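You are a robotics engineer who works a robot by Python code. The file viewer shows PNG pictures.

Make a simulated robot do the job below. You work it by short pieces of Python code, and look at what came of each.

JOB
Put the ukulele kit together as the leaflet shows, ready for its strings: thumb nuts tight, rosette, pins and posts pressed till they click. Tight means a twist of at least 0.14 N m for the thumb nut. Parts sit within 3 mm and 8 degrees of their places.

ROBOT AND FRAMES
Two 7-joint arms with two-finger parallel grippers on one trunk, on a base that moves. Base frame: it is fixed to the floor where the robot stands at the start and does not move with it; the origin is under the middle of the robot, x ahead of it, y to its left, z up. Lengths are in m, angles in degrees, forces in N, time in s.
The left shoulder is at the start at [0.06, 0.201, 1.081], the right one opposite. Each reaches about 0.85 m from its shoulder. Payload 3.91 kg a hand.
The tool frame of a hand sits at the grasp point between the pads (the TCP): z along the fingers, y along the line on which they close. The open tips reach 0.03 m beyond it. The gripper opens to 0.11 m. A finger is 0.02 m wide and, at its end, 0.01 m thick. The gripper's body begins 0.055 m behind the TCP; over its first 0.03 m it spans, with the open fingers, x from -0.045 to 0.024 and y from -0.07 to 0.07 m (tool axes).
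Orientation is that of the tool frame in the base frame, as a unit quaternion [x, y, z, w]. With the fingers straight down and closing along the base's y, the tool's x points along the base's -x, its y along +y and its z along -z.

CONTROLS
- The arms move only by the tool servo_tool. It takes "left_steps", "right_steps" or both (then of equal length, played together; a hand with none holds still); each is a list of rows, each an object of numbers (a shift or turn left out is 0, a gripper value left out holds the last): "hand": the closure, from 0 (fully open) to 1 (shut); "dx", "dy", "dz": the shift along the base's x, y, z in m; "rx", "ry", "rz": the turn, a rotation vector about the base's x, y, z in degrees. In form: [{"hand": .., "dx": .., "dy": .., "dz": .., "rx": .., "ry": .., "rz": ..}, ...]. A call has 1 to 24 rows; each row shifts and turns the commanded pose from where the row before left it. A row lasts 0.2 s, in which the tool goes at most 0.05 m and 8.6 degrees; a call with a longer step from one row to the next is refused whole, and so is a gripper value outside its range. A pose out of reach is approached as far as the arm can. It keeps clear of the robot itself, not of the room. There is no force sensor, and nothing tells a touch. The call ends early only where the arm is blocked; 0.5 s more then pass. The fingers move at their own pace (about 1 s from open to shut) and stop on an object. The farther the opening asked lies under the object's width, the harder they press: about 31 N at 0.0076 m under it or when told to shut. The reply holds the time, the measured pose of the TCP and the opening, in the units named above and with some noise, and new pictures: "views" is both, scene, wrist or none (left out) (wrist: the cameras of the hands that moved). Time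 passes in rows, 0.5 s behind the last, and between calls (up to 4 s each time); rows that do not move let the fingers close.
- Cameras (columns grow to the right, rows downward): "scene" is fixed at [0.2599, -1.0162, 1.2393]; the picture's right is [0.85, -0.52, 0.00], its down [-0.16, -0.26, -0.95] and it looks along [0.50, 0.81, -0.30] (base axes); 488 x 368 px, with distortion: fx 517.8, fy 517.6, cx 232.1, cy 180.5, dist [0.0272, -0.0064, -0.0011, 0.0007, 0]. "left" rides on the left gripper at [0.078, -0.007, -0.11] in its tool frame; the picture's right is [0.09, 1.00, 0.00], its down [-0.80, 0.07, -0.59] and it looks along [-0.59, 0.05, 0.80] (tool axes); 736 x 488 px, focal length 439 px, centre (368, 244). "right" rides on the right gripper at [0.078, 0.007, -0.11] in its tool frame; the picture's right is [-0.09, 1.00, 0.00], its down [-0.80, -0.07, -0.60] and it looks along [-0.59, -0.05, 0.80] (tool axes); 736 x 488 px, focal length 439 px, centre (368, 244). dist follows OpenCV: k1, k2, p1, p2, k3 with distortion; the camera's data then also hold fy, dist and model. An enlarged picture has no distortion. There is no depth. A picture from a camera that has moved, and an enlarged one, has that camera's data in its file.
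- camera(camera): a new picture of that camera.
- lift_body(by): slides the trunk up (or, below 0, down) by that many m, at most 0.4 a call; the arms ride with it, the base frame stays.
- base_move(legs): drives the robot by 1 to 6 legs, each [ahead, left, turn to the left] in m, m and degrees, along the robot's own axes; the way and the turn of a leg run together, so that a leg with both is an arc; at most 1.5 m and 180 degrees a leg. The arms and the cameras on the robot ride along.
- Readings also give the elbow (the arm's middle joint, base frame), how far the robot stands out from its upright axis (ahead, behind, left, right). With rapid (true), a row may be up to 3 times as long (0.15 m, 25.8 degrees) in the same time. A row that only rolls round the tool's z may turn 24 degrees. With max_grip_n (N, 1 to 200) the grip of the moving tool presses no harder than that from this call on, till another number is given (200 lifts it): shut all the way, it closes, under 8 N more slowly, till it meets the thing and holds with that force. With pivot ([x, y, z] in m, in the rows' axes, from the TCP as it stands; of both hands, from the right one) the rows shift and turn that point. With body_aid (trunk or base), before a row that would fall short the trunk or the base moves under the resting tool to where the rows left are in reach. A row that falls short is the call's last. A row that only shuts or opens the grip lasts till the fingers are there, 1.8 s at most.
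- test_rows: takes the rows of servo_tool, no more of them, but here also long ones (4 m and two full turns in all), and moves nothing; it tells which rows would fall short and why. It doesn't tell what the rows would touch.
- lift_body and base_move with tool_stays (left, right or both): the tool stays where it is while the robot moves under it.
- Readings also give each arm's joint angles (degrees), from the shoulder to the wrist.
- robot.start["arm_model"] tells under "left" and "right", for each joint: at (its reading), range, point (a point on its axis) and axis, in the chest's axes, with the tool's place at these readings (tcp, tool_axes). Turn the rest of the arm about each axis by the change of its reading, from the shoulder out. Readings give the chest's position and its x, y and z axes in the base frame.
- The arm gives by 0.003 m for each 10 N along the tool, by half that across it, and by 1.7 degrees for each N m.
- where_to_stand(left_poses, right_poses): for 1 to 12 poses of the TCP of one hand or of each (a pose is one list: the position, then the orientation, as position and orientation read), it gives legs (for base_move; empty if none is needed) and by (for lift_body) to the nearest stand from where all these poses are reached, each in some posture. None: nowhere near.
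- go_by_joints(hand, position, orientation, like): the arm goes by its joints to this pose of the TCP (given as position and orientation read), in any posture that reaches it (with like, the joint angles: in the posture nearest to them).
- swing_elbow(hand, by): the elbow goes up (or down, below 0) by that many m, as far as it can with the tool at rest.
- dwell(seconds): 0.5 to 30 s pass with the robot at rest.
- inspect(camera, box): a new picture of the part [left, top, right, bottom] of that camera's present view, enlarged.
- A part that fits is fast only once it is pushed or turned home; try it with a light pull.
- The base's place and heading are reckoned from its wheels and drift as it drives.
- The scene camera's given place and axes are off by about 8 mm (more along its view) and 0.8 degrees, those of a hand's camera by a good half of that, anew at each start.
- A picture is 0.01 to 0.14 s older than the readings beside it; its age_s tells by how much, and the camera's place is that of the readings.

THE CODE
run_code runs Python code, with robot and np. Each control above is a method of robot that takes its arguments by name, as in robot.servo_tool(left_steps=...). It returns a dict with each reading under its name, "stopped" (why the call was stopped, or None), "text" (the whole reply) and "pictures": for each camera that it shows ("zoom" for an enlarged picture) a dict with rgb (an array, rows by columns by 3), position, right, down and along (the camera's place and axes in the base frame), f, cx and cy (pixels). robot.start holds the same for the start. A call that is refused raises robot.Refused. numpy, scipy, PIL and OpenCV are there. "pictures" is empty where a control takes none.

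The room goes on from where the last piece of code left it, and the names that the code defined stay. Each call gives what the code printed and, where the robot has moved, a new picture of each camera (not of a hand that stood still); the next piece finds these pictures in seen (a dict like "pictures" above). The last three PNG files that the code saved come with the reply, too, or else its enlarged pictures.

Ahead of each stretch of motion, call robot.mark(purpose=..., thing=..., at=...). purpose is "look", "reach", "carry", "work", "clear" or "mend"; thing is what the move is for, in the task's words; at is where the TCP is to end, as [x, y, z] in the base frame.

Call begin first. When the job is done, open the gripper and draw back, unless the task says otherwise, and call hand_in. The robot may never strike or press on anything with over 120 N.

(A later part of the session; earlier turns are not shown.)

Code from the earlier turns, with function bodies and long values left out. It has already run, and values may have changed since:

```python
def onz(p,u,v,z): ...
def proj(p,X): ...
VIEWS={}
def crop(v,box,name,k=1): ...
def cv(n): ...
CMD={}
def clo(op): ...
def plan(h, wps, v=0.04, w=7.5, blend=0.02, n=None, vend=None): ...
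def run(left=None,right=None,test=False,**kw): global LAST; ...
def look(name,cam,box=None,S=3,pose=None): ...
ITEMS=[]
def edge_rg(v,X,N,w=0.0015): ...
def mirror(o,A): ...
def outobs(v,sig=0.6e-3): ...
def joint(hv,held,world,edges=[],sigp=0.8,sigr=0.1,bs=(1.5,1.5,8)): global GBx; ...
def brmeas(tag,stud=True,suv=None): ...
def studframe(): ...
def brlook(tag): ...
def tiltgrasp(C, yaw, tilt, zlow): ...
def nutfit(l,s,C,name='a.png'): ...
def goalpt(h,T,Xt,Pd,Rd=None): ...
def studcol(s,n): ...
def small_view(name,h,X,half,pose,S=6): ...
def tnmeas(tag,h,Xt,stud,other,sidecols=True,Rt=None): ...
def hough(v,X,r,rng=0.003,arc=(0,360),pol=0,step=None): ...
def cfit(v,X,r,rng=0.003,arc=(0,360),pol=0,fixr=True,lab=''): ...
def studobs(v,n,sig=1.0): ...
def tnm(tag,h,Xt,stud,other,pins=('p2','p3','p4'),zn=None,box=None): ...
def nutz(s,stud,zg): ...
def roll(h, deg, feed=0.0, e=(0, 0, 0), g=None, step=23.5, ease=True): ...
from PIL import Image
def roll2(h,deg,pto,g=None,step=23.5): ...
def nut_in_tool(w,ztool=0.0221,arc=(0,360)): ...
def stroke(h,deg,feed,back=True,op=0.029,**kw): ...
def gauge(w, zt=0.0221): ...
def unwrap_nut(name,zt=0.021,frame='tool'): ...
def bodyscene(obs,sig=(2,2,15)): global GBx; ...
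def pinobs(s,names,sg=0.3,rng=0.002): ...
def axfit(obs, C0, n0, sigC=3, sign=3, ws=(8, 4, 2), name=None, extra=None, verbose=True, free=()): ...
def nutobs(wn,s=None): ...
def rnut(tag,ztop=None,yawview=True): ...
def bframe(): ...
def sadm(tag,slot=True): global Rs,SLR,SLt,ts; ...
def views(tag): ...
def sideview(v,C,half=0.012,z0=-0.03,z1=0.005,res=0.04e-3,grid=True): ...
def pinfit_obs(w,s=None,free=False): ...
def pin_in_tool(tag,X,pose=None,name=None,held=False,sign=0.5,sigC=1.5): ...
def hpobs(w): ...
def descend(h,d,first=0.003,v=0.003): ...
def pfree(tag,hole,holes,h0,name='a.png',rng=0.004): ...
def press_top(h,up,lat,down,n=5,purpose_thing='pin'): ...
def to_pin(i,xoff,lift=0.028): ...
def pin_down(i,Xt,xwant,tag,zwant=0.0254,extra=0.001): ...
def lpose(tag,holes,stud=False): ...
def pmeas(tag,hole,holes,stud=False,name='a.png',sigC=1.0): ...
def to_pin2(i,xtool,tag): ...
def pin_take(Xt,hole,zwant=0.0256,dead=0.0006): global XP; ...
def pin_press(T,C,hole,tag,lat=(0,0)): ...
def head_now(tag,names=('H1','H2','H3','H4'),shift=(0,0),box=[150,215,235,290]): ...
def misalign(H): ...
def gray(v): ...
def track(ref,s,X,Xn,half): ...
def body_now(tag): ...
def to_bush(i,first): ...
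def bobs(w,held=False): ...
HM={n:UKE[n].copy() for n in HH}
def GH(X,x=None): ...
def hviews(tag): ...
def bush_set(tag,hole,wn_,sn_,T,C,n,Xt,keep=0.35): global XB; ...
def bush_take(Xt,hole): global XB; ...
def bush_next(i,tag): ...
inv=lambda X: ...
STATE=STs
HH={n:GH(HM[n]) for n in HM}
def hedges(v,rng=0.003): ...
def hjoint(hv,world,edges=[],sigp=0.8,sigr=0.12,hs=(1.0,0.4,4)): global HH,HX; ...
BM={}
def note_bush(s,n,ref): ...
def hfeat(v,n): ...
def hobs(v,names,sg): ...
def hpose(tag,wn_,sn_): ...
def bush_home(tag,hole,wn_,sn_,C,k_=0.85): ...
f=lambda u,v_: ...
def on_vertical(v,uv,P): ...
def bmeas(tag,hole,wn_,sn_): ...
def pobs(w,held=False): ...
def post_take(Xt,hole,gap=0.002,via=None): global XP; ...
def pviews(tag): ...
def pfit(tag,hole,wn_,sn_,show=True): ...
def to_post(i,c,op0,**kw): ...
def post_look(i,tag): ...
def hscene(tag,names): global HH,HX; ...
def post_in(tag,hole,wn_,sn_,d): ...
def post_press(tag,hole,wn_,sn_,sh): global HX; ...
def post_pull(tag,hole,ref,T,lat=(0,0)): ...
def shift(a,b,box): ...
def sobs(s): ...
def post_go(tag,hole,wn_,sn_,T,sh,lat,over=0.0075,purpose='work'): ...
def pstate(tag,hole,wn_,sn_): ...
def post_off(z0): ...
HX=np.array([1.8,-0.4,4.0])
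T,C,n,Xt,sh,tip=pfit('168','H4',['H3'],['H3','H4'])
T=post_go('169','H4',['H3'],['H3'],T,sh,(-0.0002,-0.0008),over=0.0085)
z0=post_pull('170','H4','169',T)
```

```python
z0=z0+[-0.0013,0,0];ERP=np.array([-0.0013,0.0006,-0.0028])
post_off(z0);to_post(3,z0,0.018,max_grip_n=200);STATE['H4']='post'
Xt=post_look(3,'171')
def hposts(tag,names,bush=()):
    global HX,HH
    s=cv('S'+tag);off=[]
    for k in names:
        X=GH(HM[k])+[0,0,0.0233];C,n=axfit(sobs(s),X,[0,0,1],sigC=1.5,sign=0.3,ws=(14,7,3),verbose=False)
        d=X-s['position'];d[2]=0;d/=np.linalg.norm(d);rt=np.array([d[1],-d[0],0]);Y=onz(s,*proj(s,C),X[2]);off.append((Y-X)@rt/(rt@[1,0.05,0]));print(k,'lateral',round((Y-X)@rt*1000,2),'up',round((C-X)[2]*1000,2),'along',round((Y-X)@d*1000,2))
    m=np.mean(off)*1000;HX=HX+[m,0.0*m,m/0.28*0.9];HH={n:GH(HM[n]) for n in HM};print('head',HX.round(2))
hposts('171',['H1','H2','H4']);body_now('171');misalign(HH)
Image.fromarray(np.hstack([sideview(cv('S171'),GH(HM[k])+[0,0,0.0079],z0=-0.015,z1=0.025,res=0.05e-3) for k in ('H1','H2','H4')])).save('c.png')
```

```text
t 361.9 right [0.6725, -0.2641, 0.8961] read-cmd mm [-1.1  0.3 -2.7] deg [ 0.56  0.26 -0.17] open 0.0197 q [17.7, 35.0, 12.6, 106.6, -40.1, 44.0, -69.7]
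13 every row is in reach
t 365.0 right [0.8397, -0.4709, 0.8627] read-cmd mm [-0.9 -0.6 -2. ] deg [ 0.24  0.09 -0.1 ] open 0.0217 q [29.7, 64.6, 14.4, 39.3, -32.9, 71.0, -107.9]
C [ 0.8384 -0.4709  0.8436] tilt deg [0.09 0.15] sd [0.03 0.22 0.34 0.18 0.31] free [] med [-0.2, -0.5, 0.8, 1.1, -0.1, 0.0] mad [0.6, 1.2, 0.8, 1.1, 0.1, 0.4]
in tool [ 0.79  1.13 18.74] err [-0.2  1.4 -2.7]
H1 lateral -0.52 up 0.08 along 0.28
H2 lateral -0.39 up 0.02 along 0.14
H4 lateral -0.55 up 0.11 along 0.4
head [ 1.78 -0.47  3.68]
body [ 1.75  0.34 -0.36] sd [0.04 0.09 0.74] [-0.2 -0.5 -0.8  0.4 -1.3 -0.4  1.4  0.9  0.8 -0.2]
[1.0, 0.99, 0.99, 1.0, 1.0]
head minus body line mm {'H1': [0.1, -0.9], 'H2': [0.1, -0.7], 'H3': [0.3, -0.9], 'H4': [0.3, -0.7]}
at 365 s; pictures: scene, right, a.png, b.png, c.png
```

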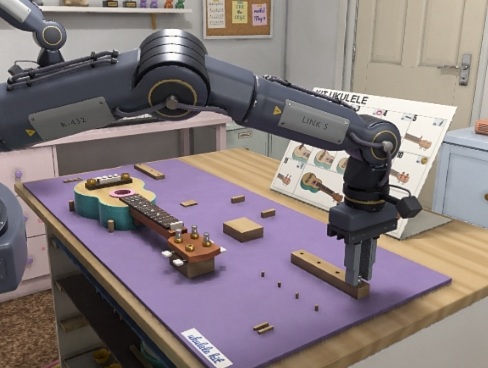

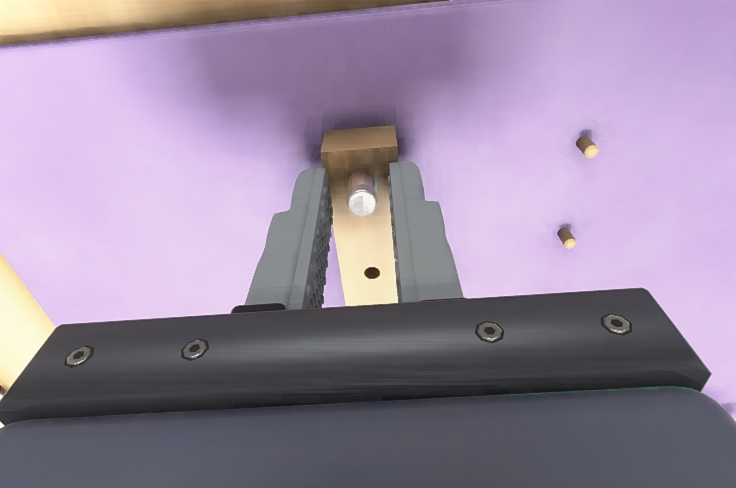

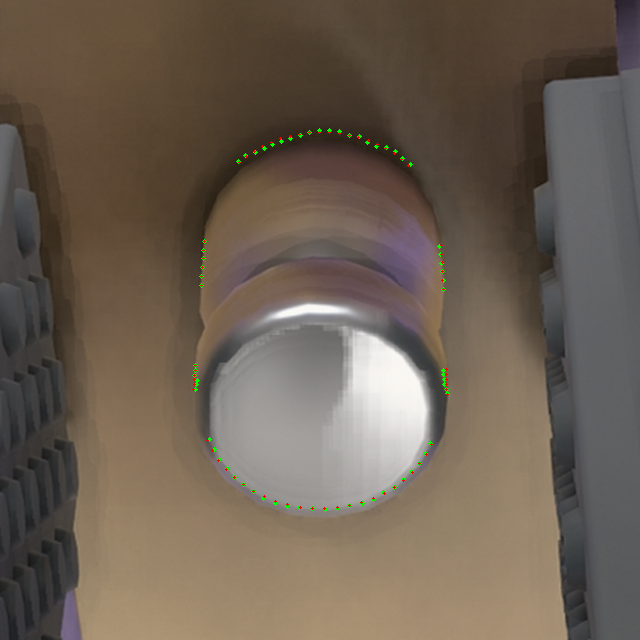

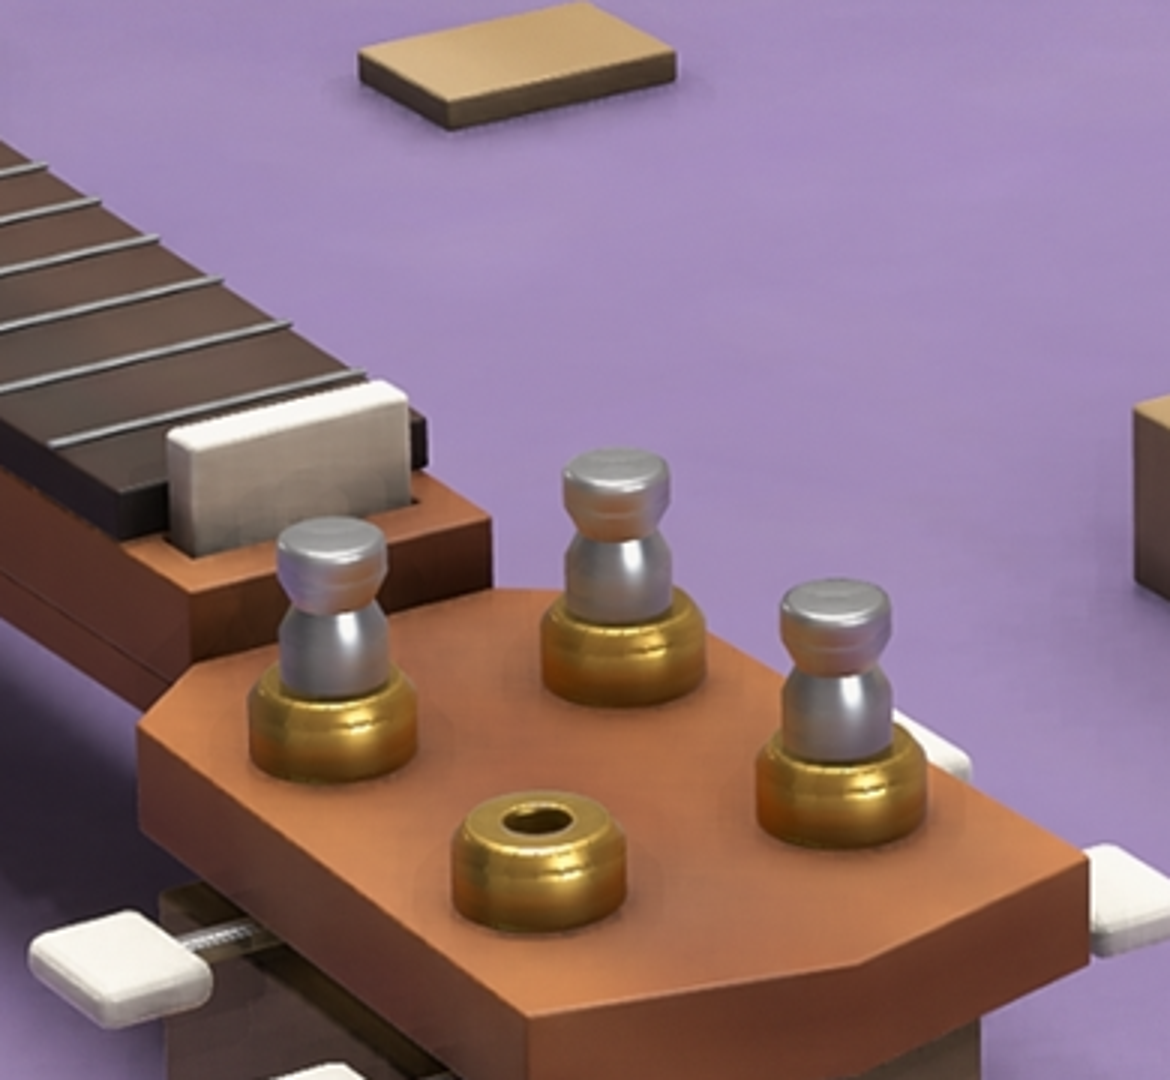

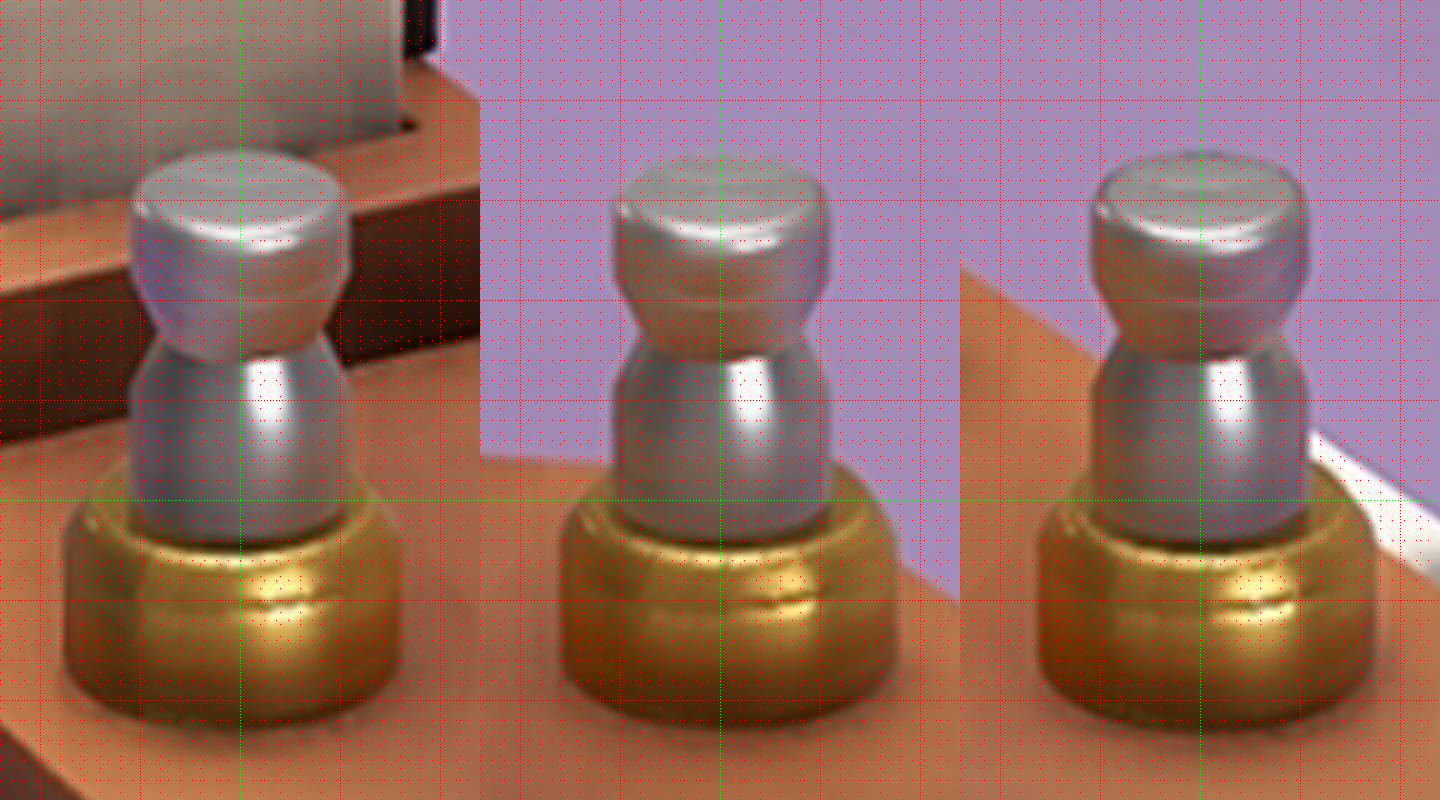

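```python
for k in ('H1','H2','H4'): BM[k]=HM[k]+[0,0,0.0079]
EH=np.array([-0.0012,0.0018,-0.0016])
post_take(np.array([0.0,Xt[1],0.0190]),'H3',gap=0.003)
pviews('172');T,C,n,Xt,sh,tip=pfit('172','H3',[],['H3'])
print('tip - hole',((tip+GH(BM['H3'])-GH(HM['H3']))*1000).round(2))
```

```text
t 365.8 right [0.8396, -0.4696, 0.8618] read-cmd mm [-0.1  0.8 -2.9] deg [ 0.32  0.17 -0.1 ] open 0.0097 q [29.8, 64.5, 14.4, 39.6, -32.9, 70.9, -107.8]
14 every row is in reach
t 369.0 right [0.6392, -0.2644, 0.9172] read-cmd mm [-1.   1.9 -2.7] deg [ 0.32  0.17 -0.1 ] open 0.0097 q [18.8, 28.0, 13.8, 113.6, -39.4, 43.9, -69.6]
tcp-cmd [-1.42  1.65 -2.13] corr [ 0.52  0.26  0.2   0.11 -0.24 -0.05] head [ 1.65 -0.64  3.76] res [-0.1, -0.2] edges 36 0.13
C [ 0.6386 -0.2645  0.8995] tilt deg [-0.01  0.09] sd [0.05 0.12 0.17 0.15 0.18] free [] med [-0.2, -0.3, -0.5, -0.4, 0.2, 0.0, 0.2, 0.2, 0.2] mad [0.4, 0.3, 0.5, 0.5, 0.2, 0.1, 0.3, 0.2, 0.2]
tool [-0.07  0.14 18.24] shoulder-bush [-0.26  0.15 21.23] tip [-0.26  0.12  3.23] fingertips over bushing 23.87
tip - hole [-1.07  0.89 11.13]
at 369 s; pictures: scene, right, b.png, a.png, c.png
```

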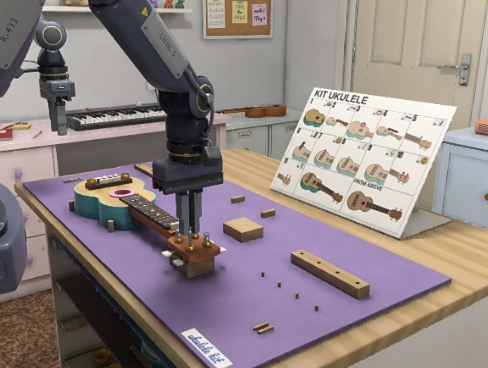

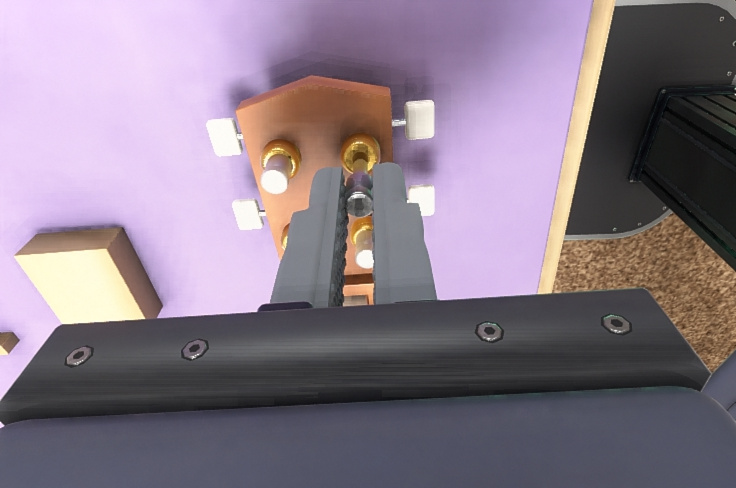

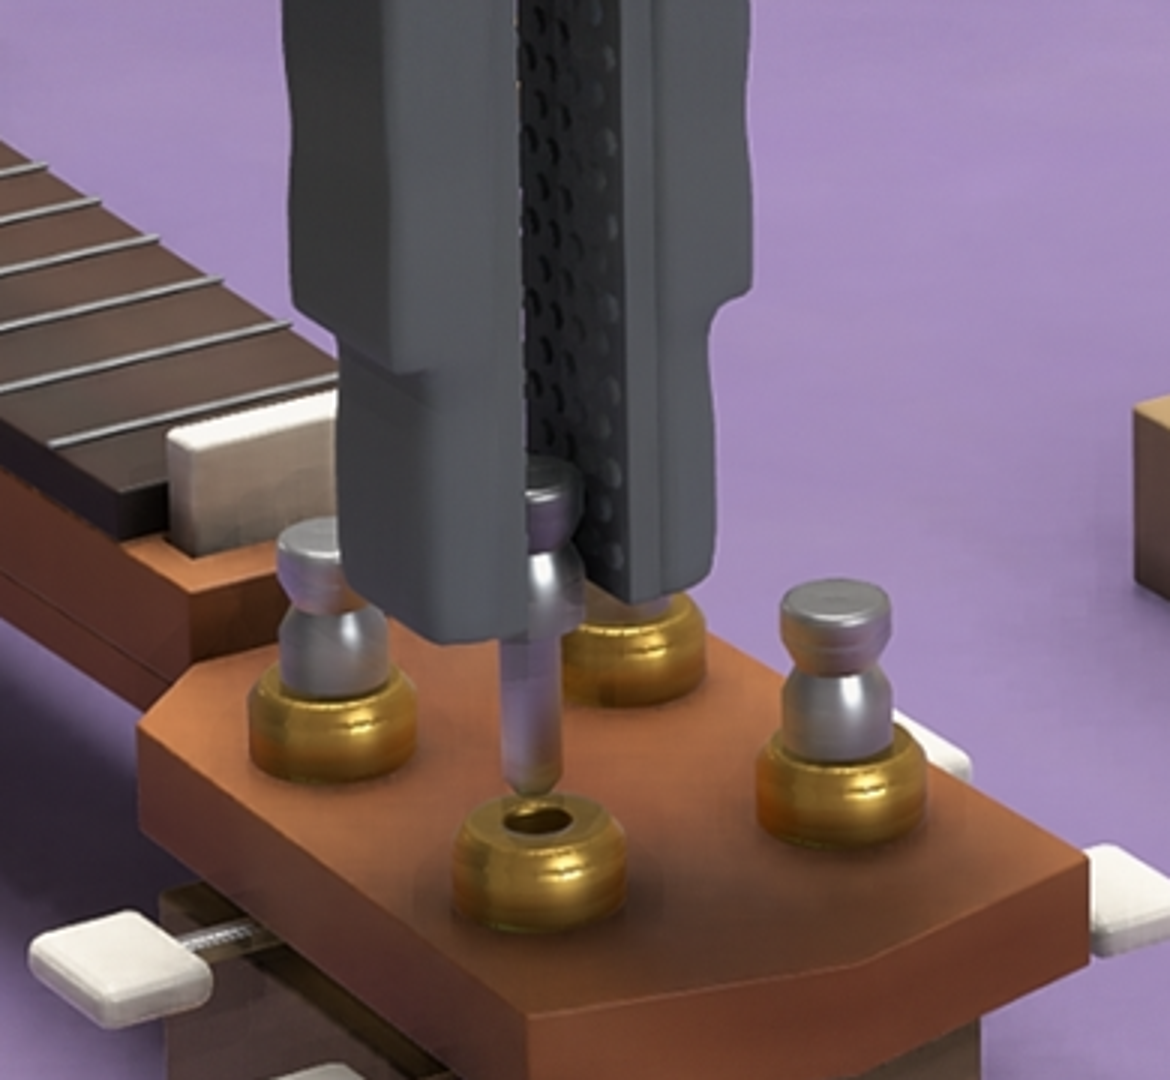

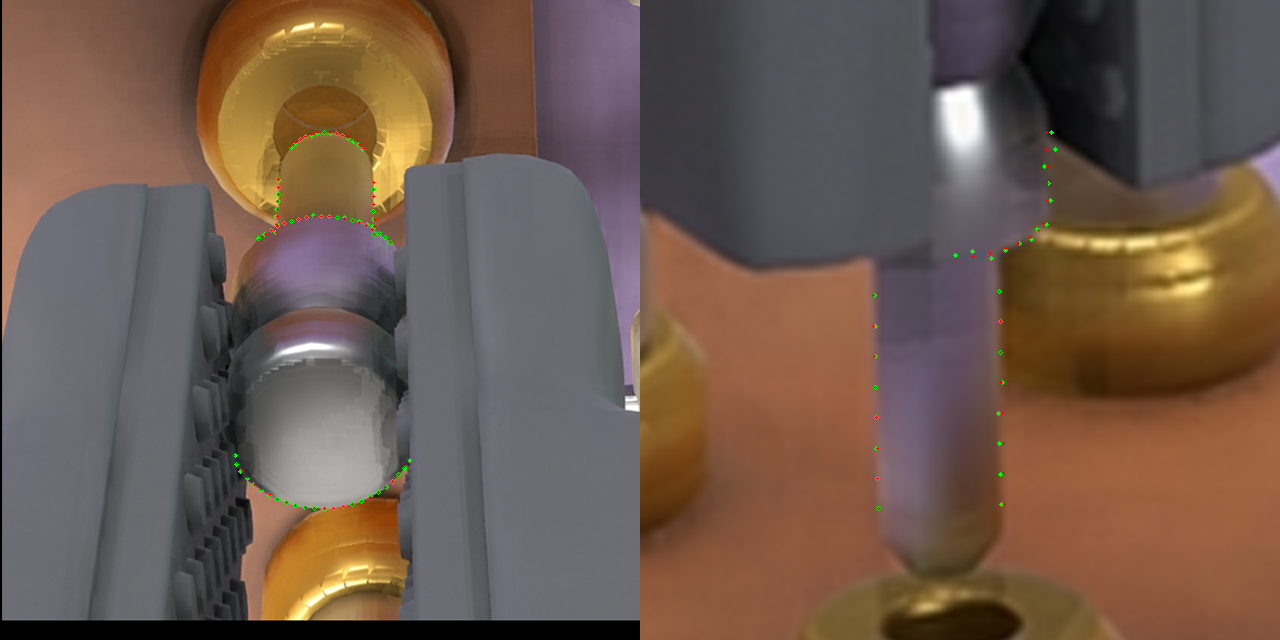

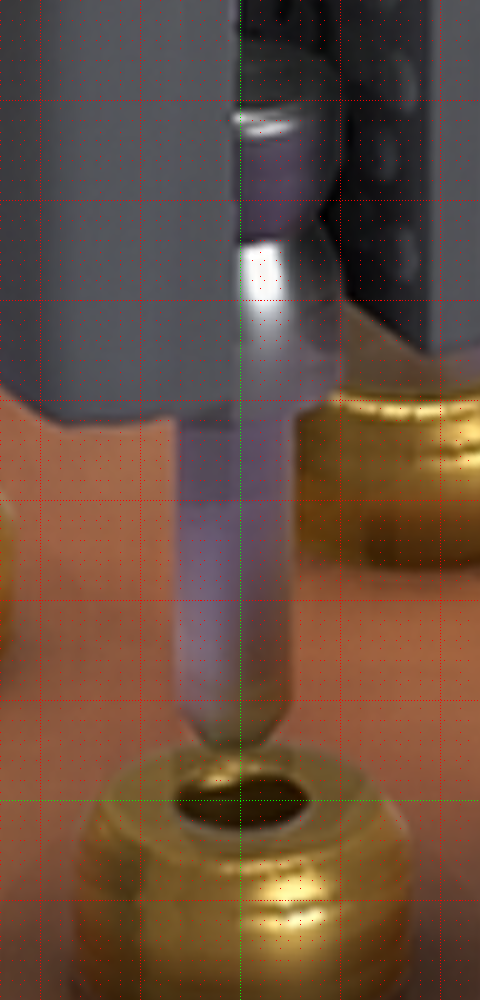

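```python
XP=Xt
T=post_go('173','H3',[],[],T,sh,(0.0006,-0.0005),over=0.0078) if False else None
def pstate(tag,hole,wn_,sn_):
    pviews(tag);s=cv('S'+tag);X=GH(HM['H4'])+[0,0,0.0233];C,n=axfit(sobs(s),X,[0,0,1],sigC=1.5,sign=0.3,ws=(14,7,3),verbose=False)
    T=hjoint('R'+tag,[(s,HM['H4']+[0,0,0.0234],proj(s,C),0.3)],hedges(cv('R'+tag)),hs=(0.8,0.3,1.5));ITEMS.clear()
    print('fingertips over bushing',round((T[0][2]-0.0307-GH(BM[hole])[2])*1000,2),'post top in tool if seated',(T[1].T@(GH(HM[hole])+[0,0,0.0233]-T[0])*1000).round(2))
    Image.fromarray(np.hstack([sideview(s,GH(HM[k])+[0,0,0.0079],z0=-0.015,z1=0.025,res=0.05e-3) for k in ('H4',hole)])).save('c.png')
    Image.fromarray(VIEWS['R'+tag+'n']['rgb']).save('a.png');return T
T=post_go('173','H3',[],[],VIEWS['R172']['tcp'],sh,(0.0006,-0.0005),over=0.0078)
```

```text
t 371.5 right [0.6386, -0.2663, 0.8958] read-cmd mm [-2.2  0.5  5.5] deg [-0.  -0.  -0.1] open 0.0097 q [18.5, 31.2, 11.9, 113.7, -42.0, 40.6, -67.7]
tcp-cmd [-1.71  1.27  6.35] corr [ 0.23  1.02  0.35  0.33 -0.07  0.01] head [ 1.1  -0.44  3.92] res [0.2, 0.7] edges 28 0.15
fingertips over bushing 2.79 post top in tool if seated [-0.27 -0.08 18.09]
at 372 s; pictures: scene, right, left, b.png, c.png, a.png
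```

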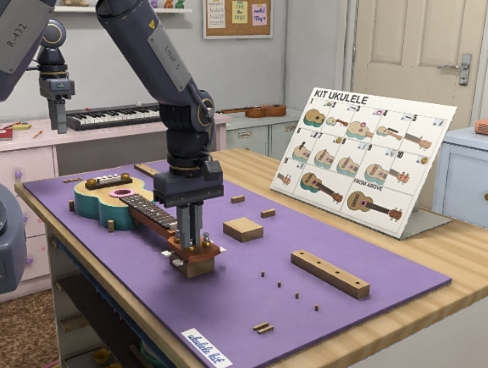

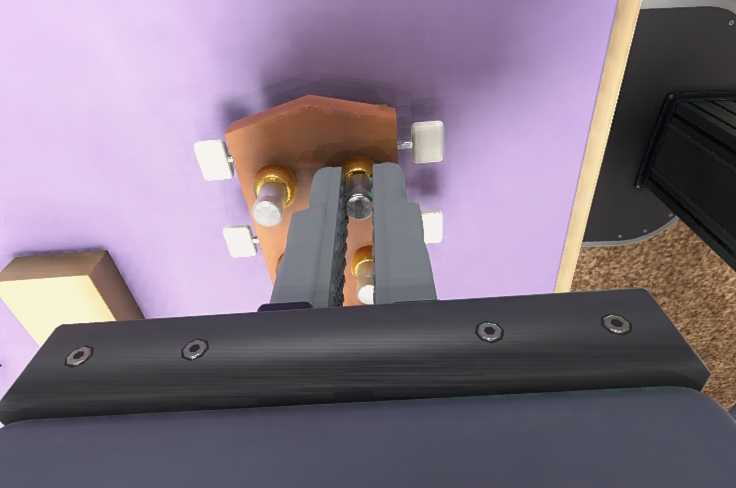

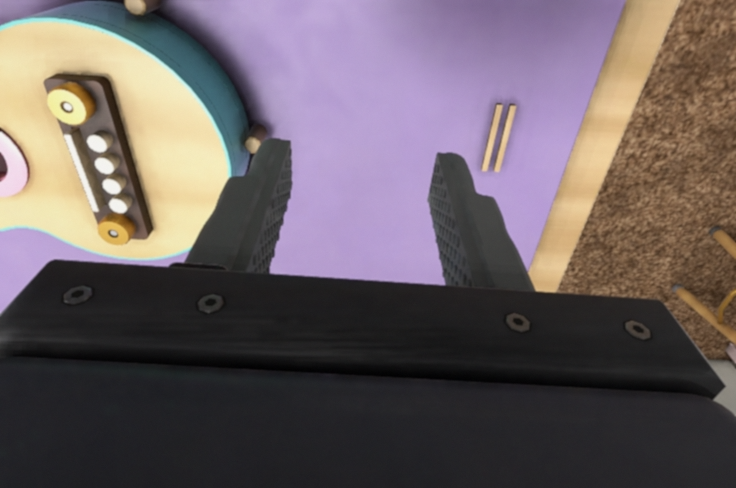

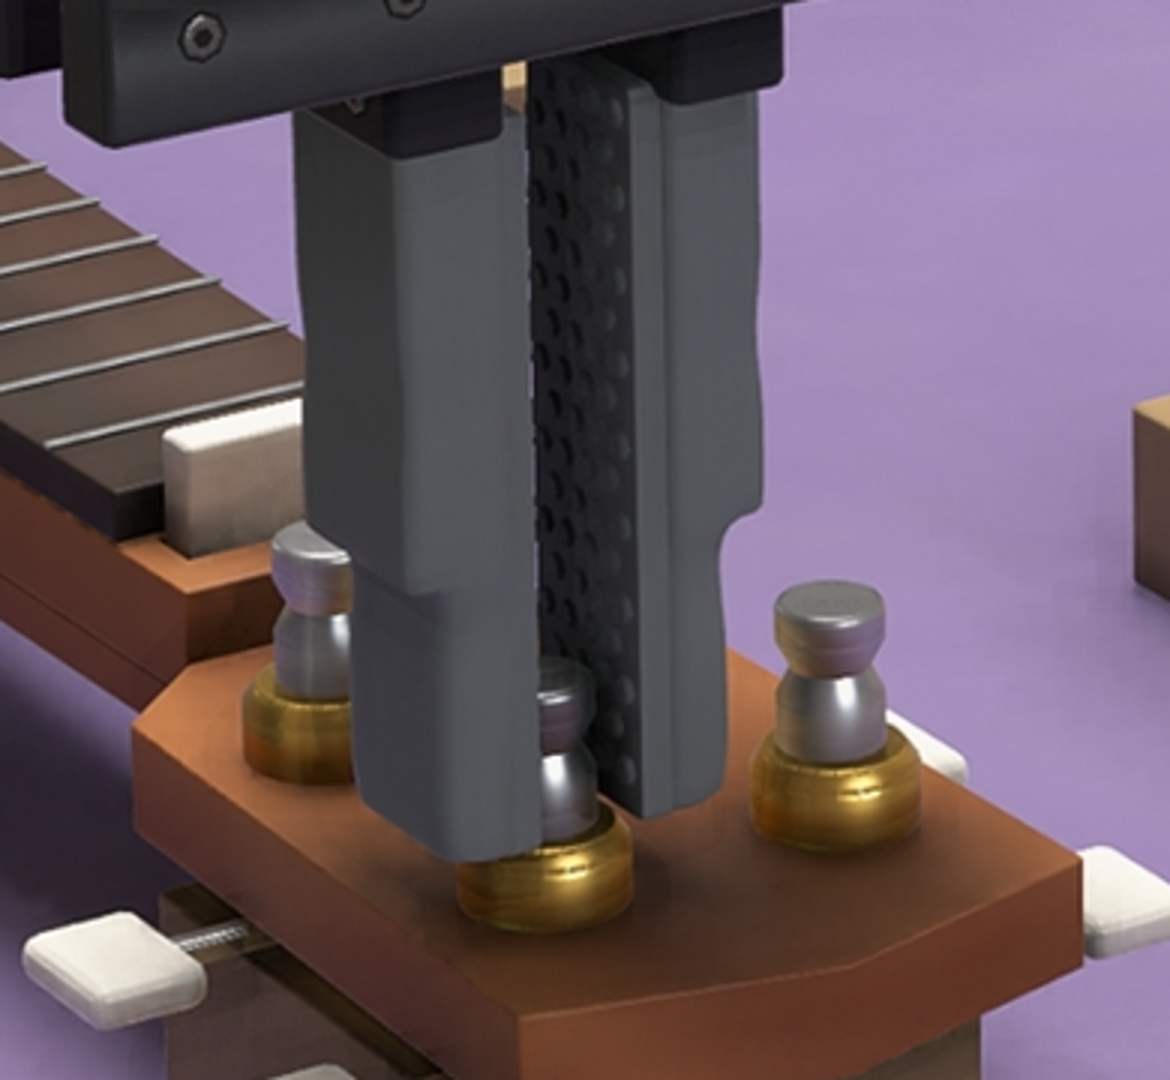

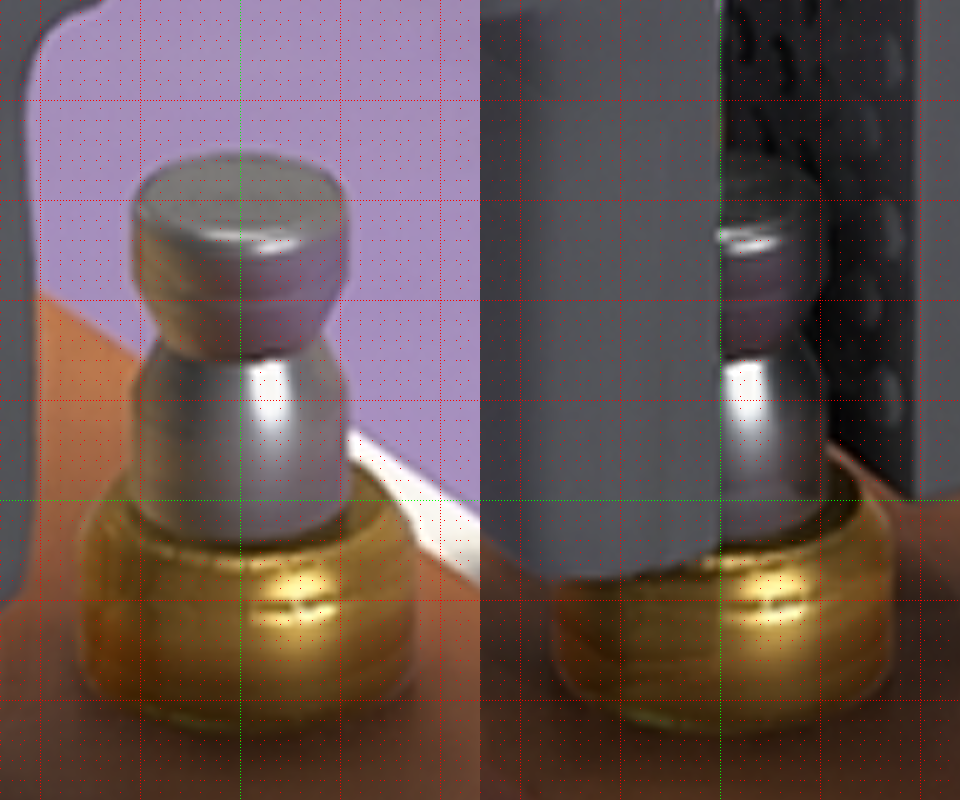

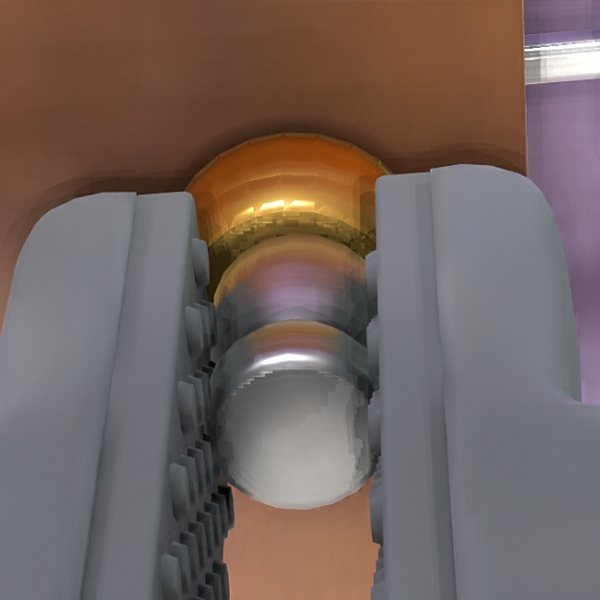

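```python
z0=post_pull('174','H3','173',(T[0]-[0,0,0.0005],T[1]))
```

```text
t 372.4 right [0.6391, -0.2661, 0.8957] read-cmd mm [-1.7  0.7 -2.1] deg [ 0.16  0.   -0.1 ] open 0.0097 q [18.5, 31.1, 11.9, 113.8, -41.9, 40.5, -67.7]
t 373.3 right [0.6391, -0.2655, 0.8969] read-cmd mm [-1.7  1.3 -2.9] deg [ 0.16  0.17 -0.1 ] open 0.0103 q [18.4, 31.0, 12.0, 113.8, -41.8, 40.9, -67.7]
at 373 s; pictures: scene, left, b.png, c.png
```

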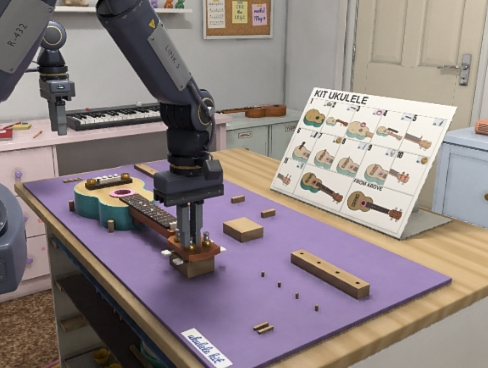

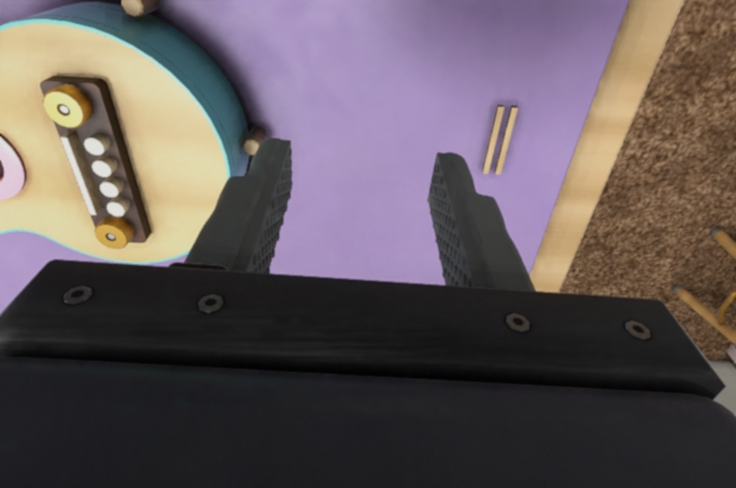

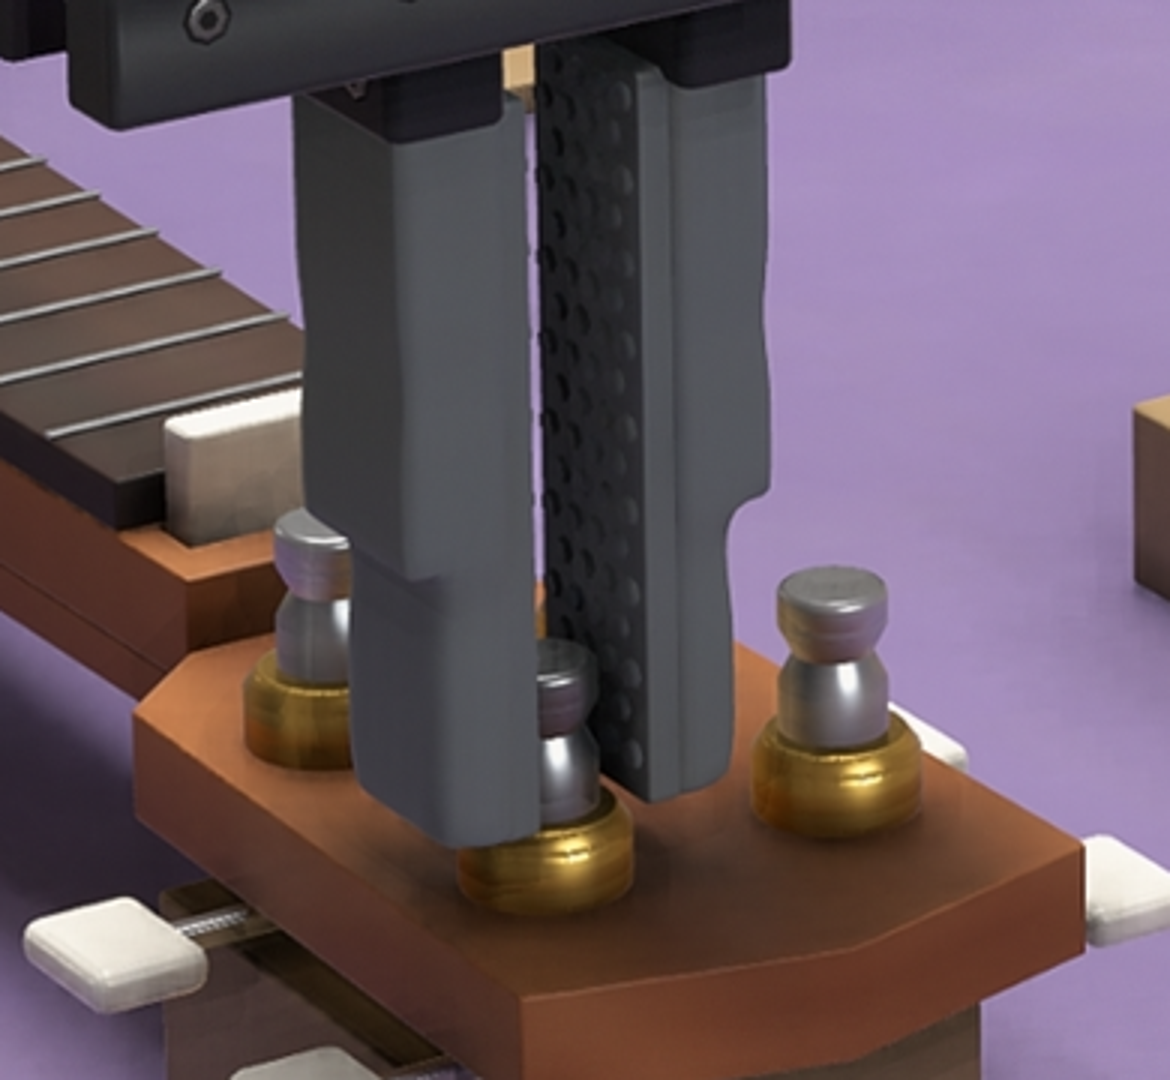

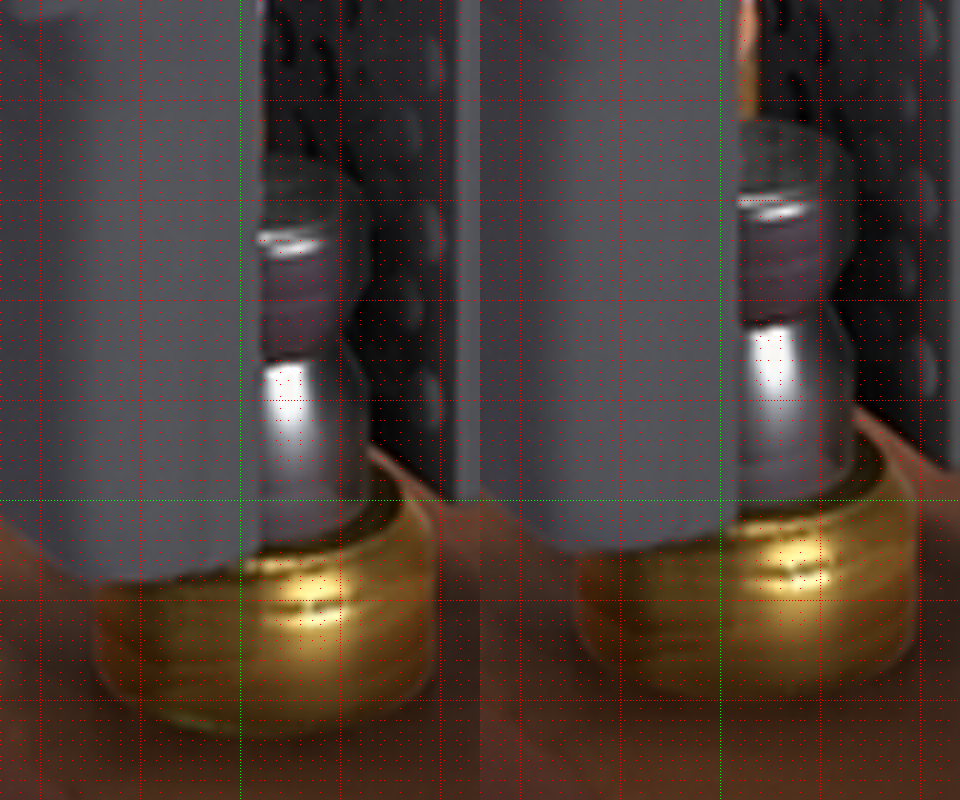

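```python
c,R_,g_=CMD['right'];end=np.array([0.60,-0.34,1.01])
robot.mark(purpose='clear',thing='post',at=[float(x) for x in end])
run(right=[(z0,R_,1.0),(z0,R_,1.0),(z0,R_,clo(0.018))])
pl=[(z0+[0,0,0.006],R_,clo(0.018)),(z0+[0,0,0.018],R_,clo(0.018))];old=CMD['right'];CMD['right']=list(pl[-1])
pl+=plan('right',[(z0+[0,0,0.04],None,0.018),(end,None,0.05)],blend=0.015);CMD['right']=old
run(right=pl,test=True);run(right=pl,max_grip_n=200);STATE['H3']='post'
s=cv(look('S175','scene',[160,200,225,260],6));crop(s,[0,0,390,360],'b.png',3)
hposts('175',['H1','H2','H3','H4']);body_now('175');misalign(HH)
Image.fromarray(np.hstack([sideview(cv('S175'),GH(HM[k])+[0,0,0.0079],half=0.01,z0=-0.015,z1=0.025,res=0.05e-3) for k in ('H1','H2','H3','H4')])).save('c.png')
Image.fromarray(look('L175','left',[0,50,180,270],6)['rgb']).save('a.png')
```

```text
t 374.4 right [0.6396, -0.265, 0.8942] read-cmd mm [-1.2  1.8 -3.6] deg [ 0.32  0.17 -0.1 ] open 0.0187 q [18.4, 31.3, 11.9, 113.6, -41.9, 40.8, -67.7]
7 every row is in reach
t 376.2 right [0.5982, -0.3392, 1.0076] read-cmd mm [-1.8  0.8 -2.4] deg [ 0.32  0.17 -0.1 ] open 0.0505 q [29.5, 10.0, 15.6, 112.3, -26.7, 56.1, -92.4]
H1 lateral 0.25 up 0.24 along 0.72
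H2 lateral 0.33 up 0.18 along 0.64
H3 lateral 0.13 up 0.23 along 0.77
H4 lateral 0.17 up 0.27 along 0.87
head [ 1.36 -0.44  4.74]
body [ 1.73  0.27 -0.47] sd [0.04 0.09 0.74] [-0.2 -0.  -0.9  0.6 -1.8 -1.1  1.7  0.8  1.2 -0.1]
[1.0, 0.99, 0.99, 1.0, 1.0]
head minus body line mm {'H1': [-0.3, -0.8], 'H2': [-0.3, -0.6], 'H3': [-0.1, -0.8], 'H4': [-0.1, -0.6]}
at 376 s; pictures: scene, right, b.png, c.png, a.png
```

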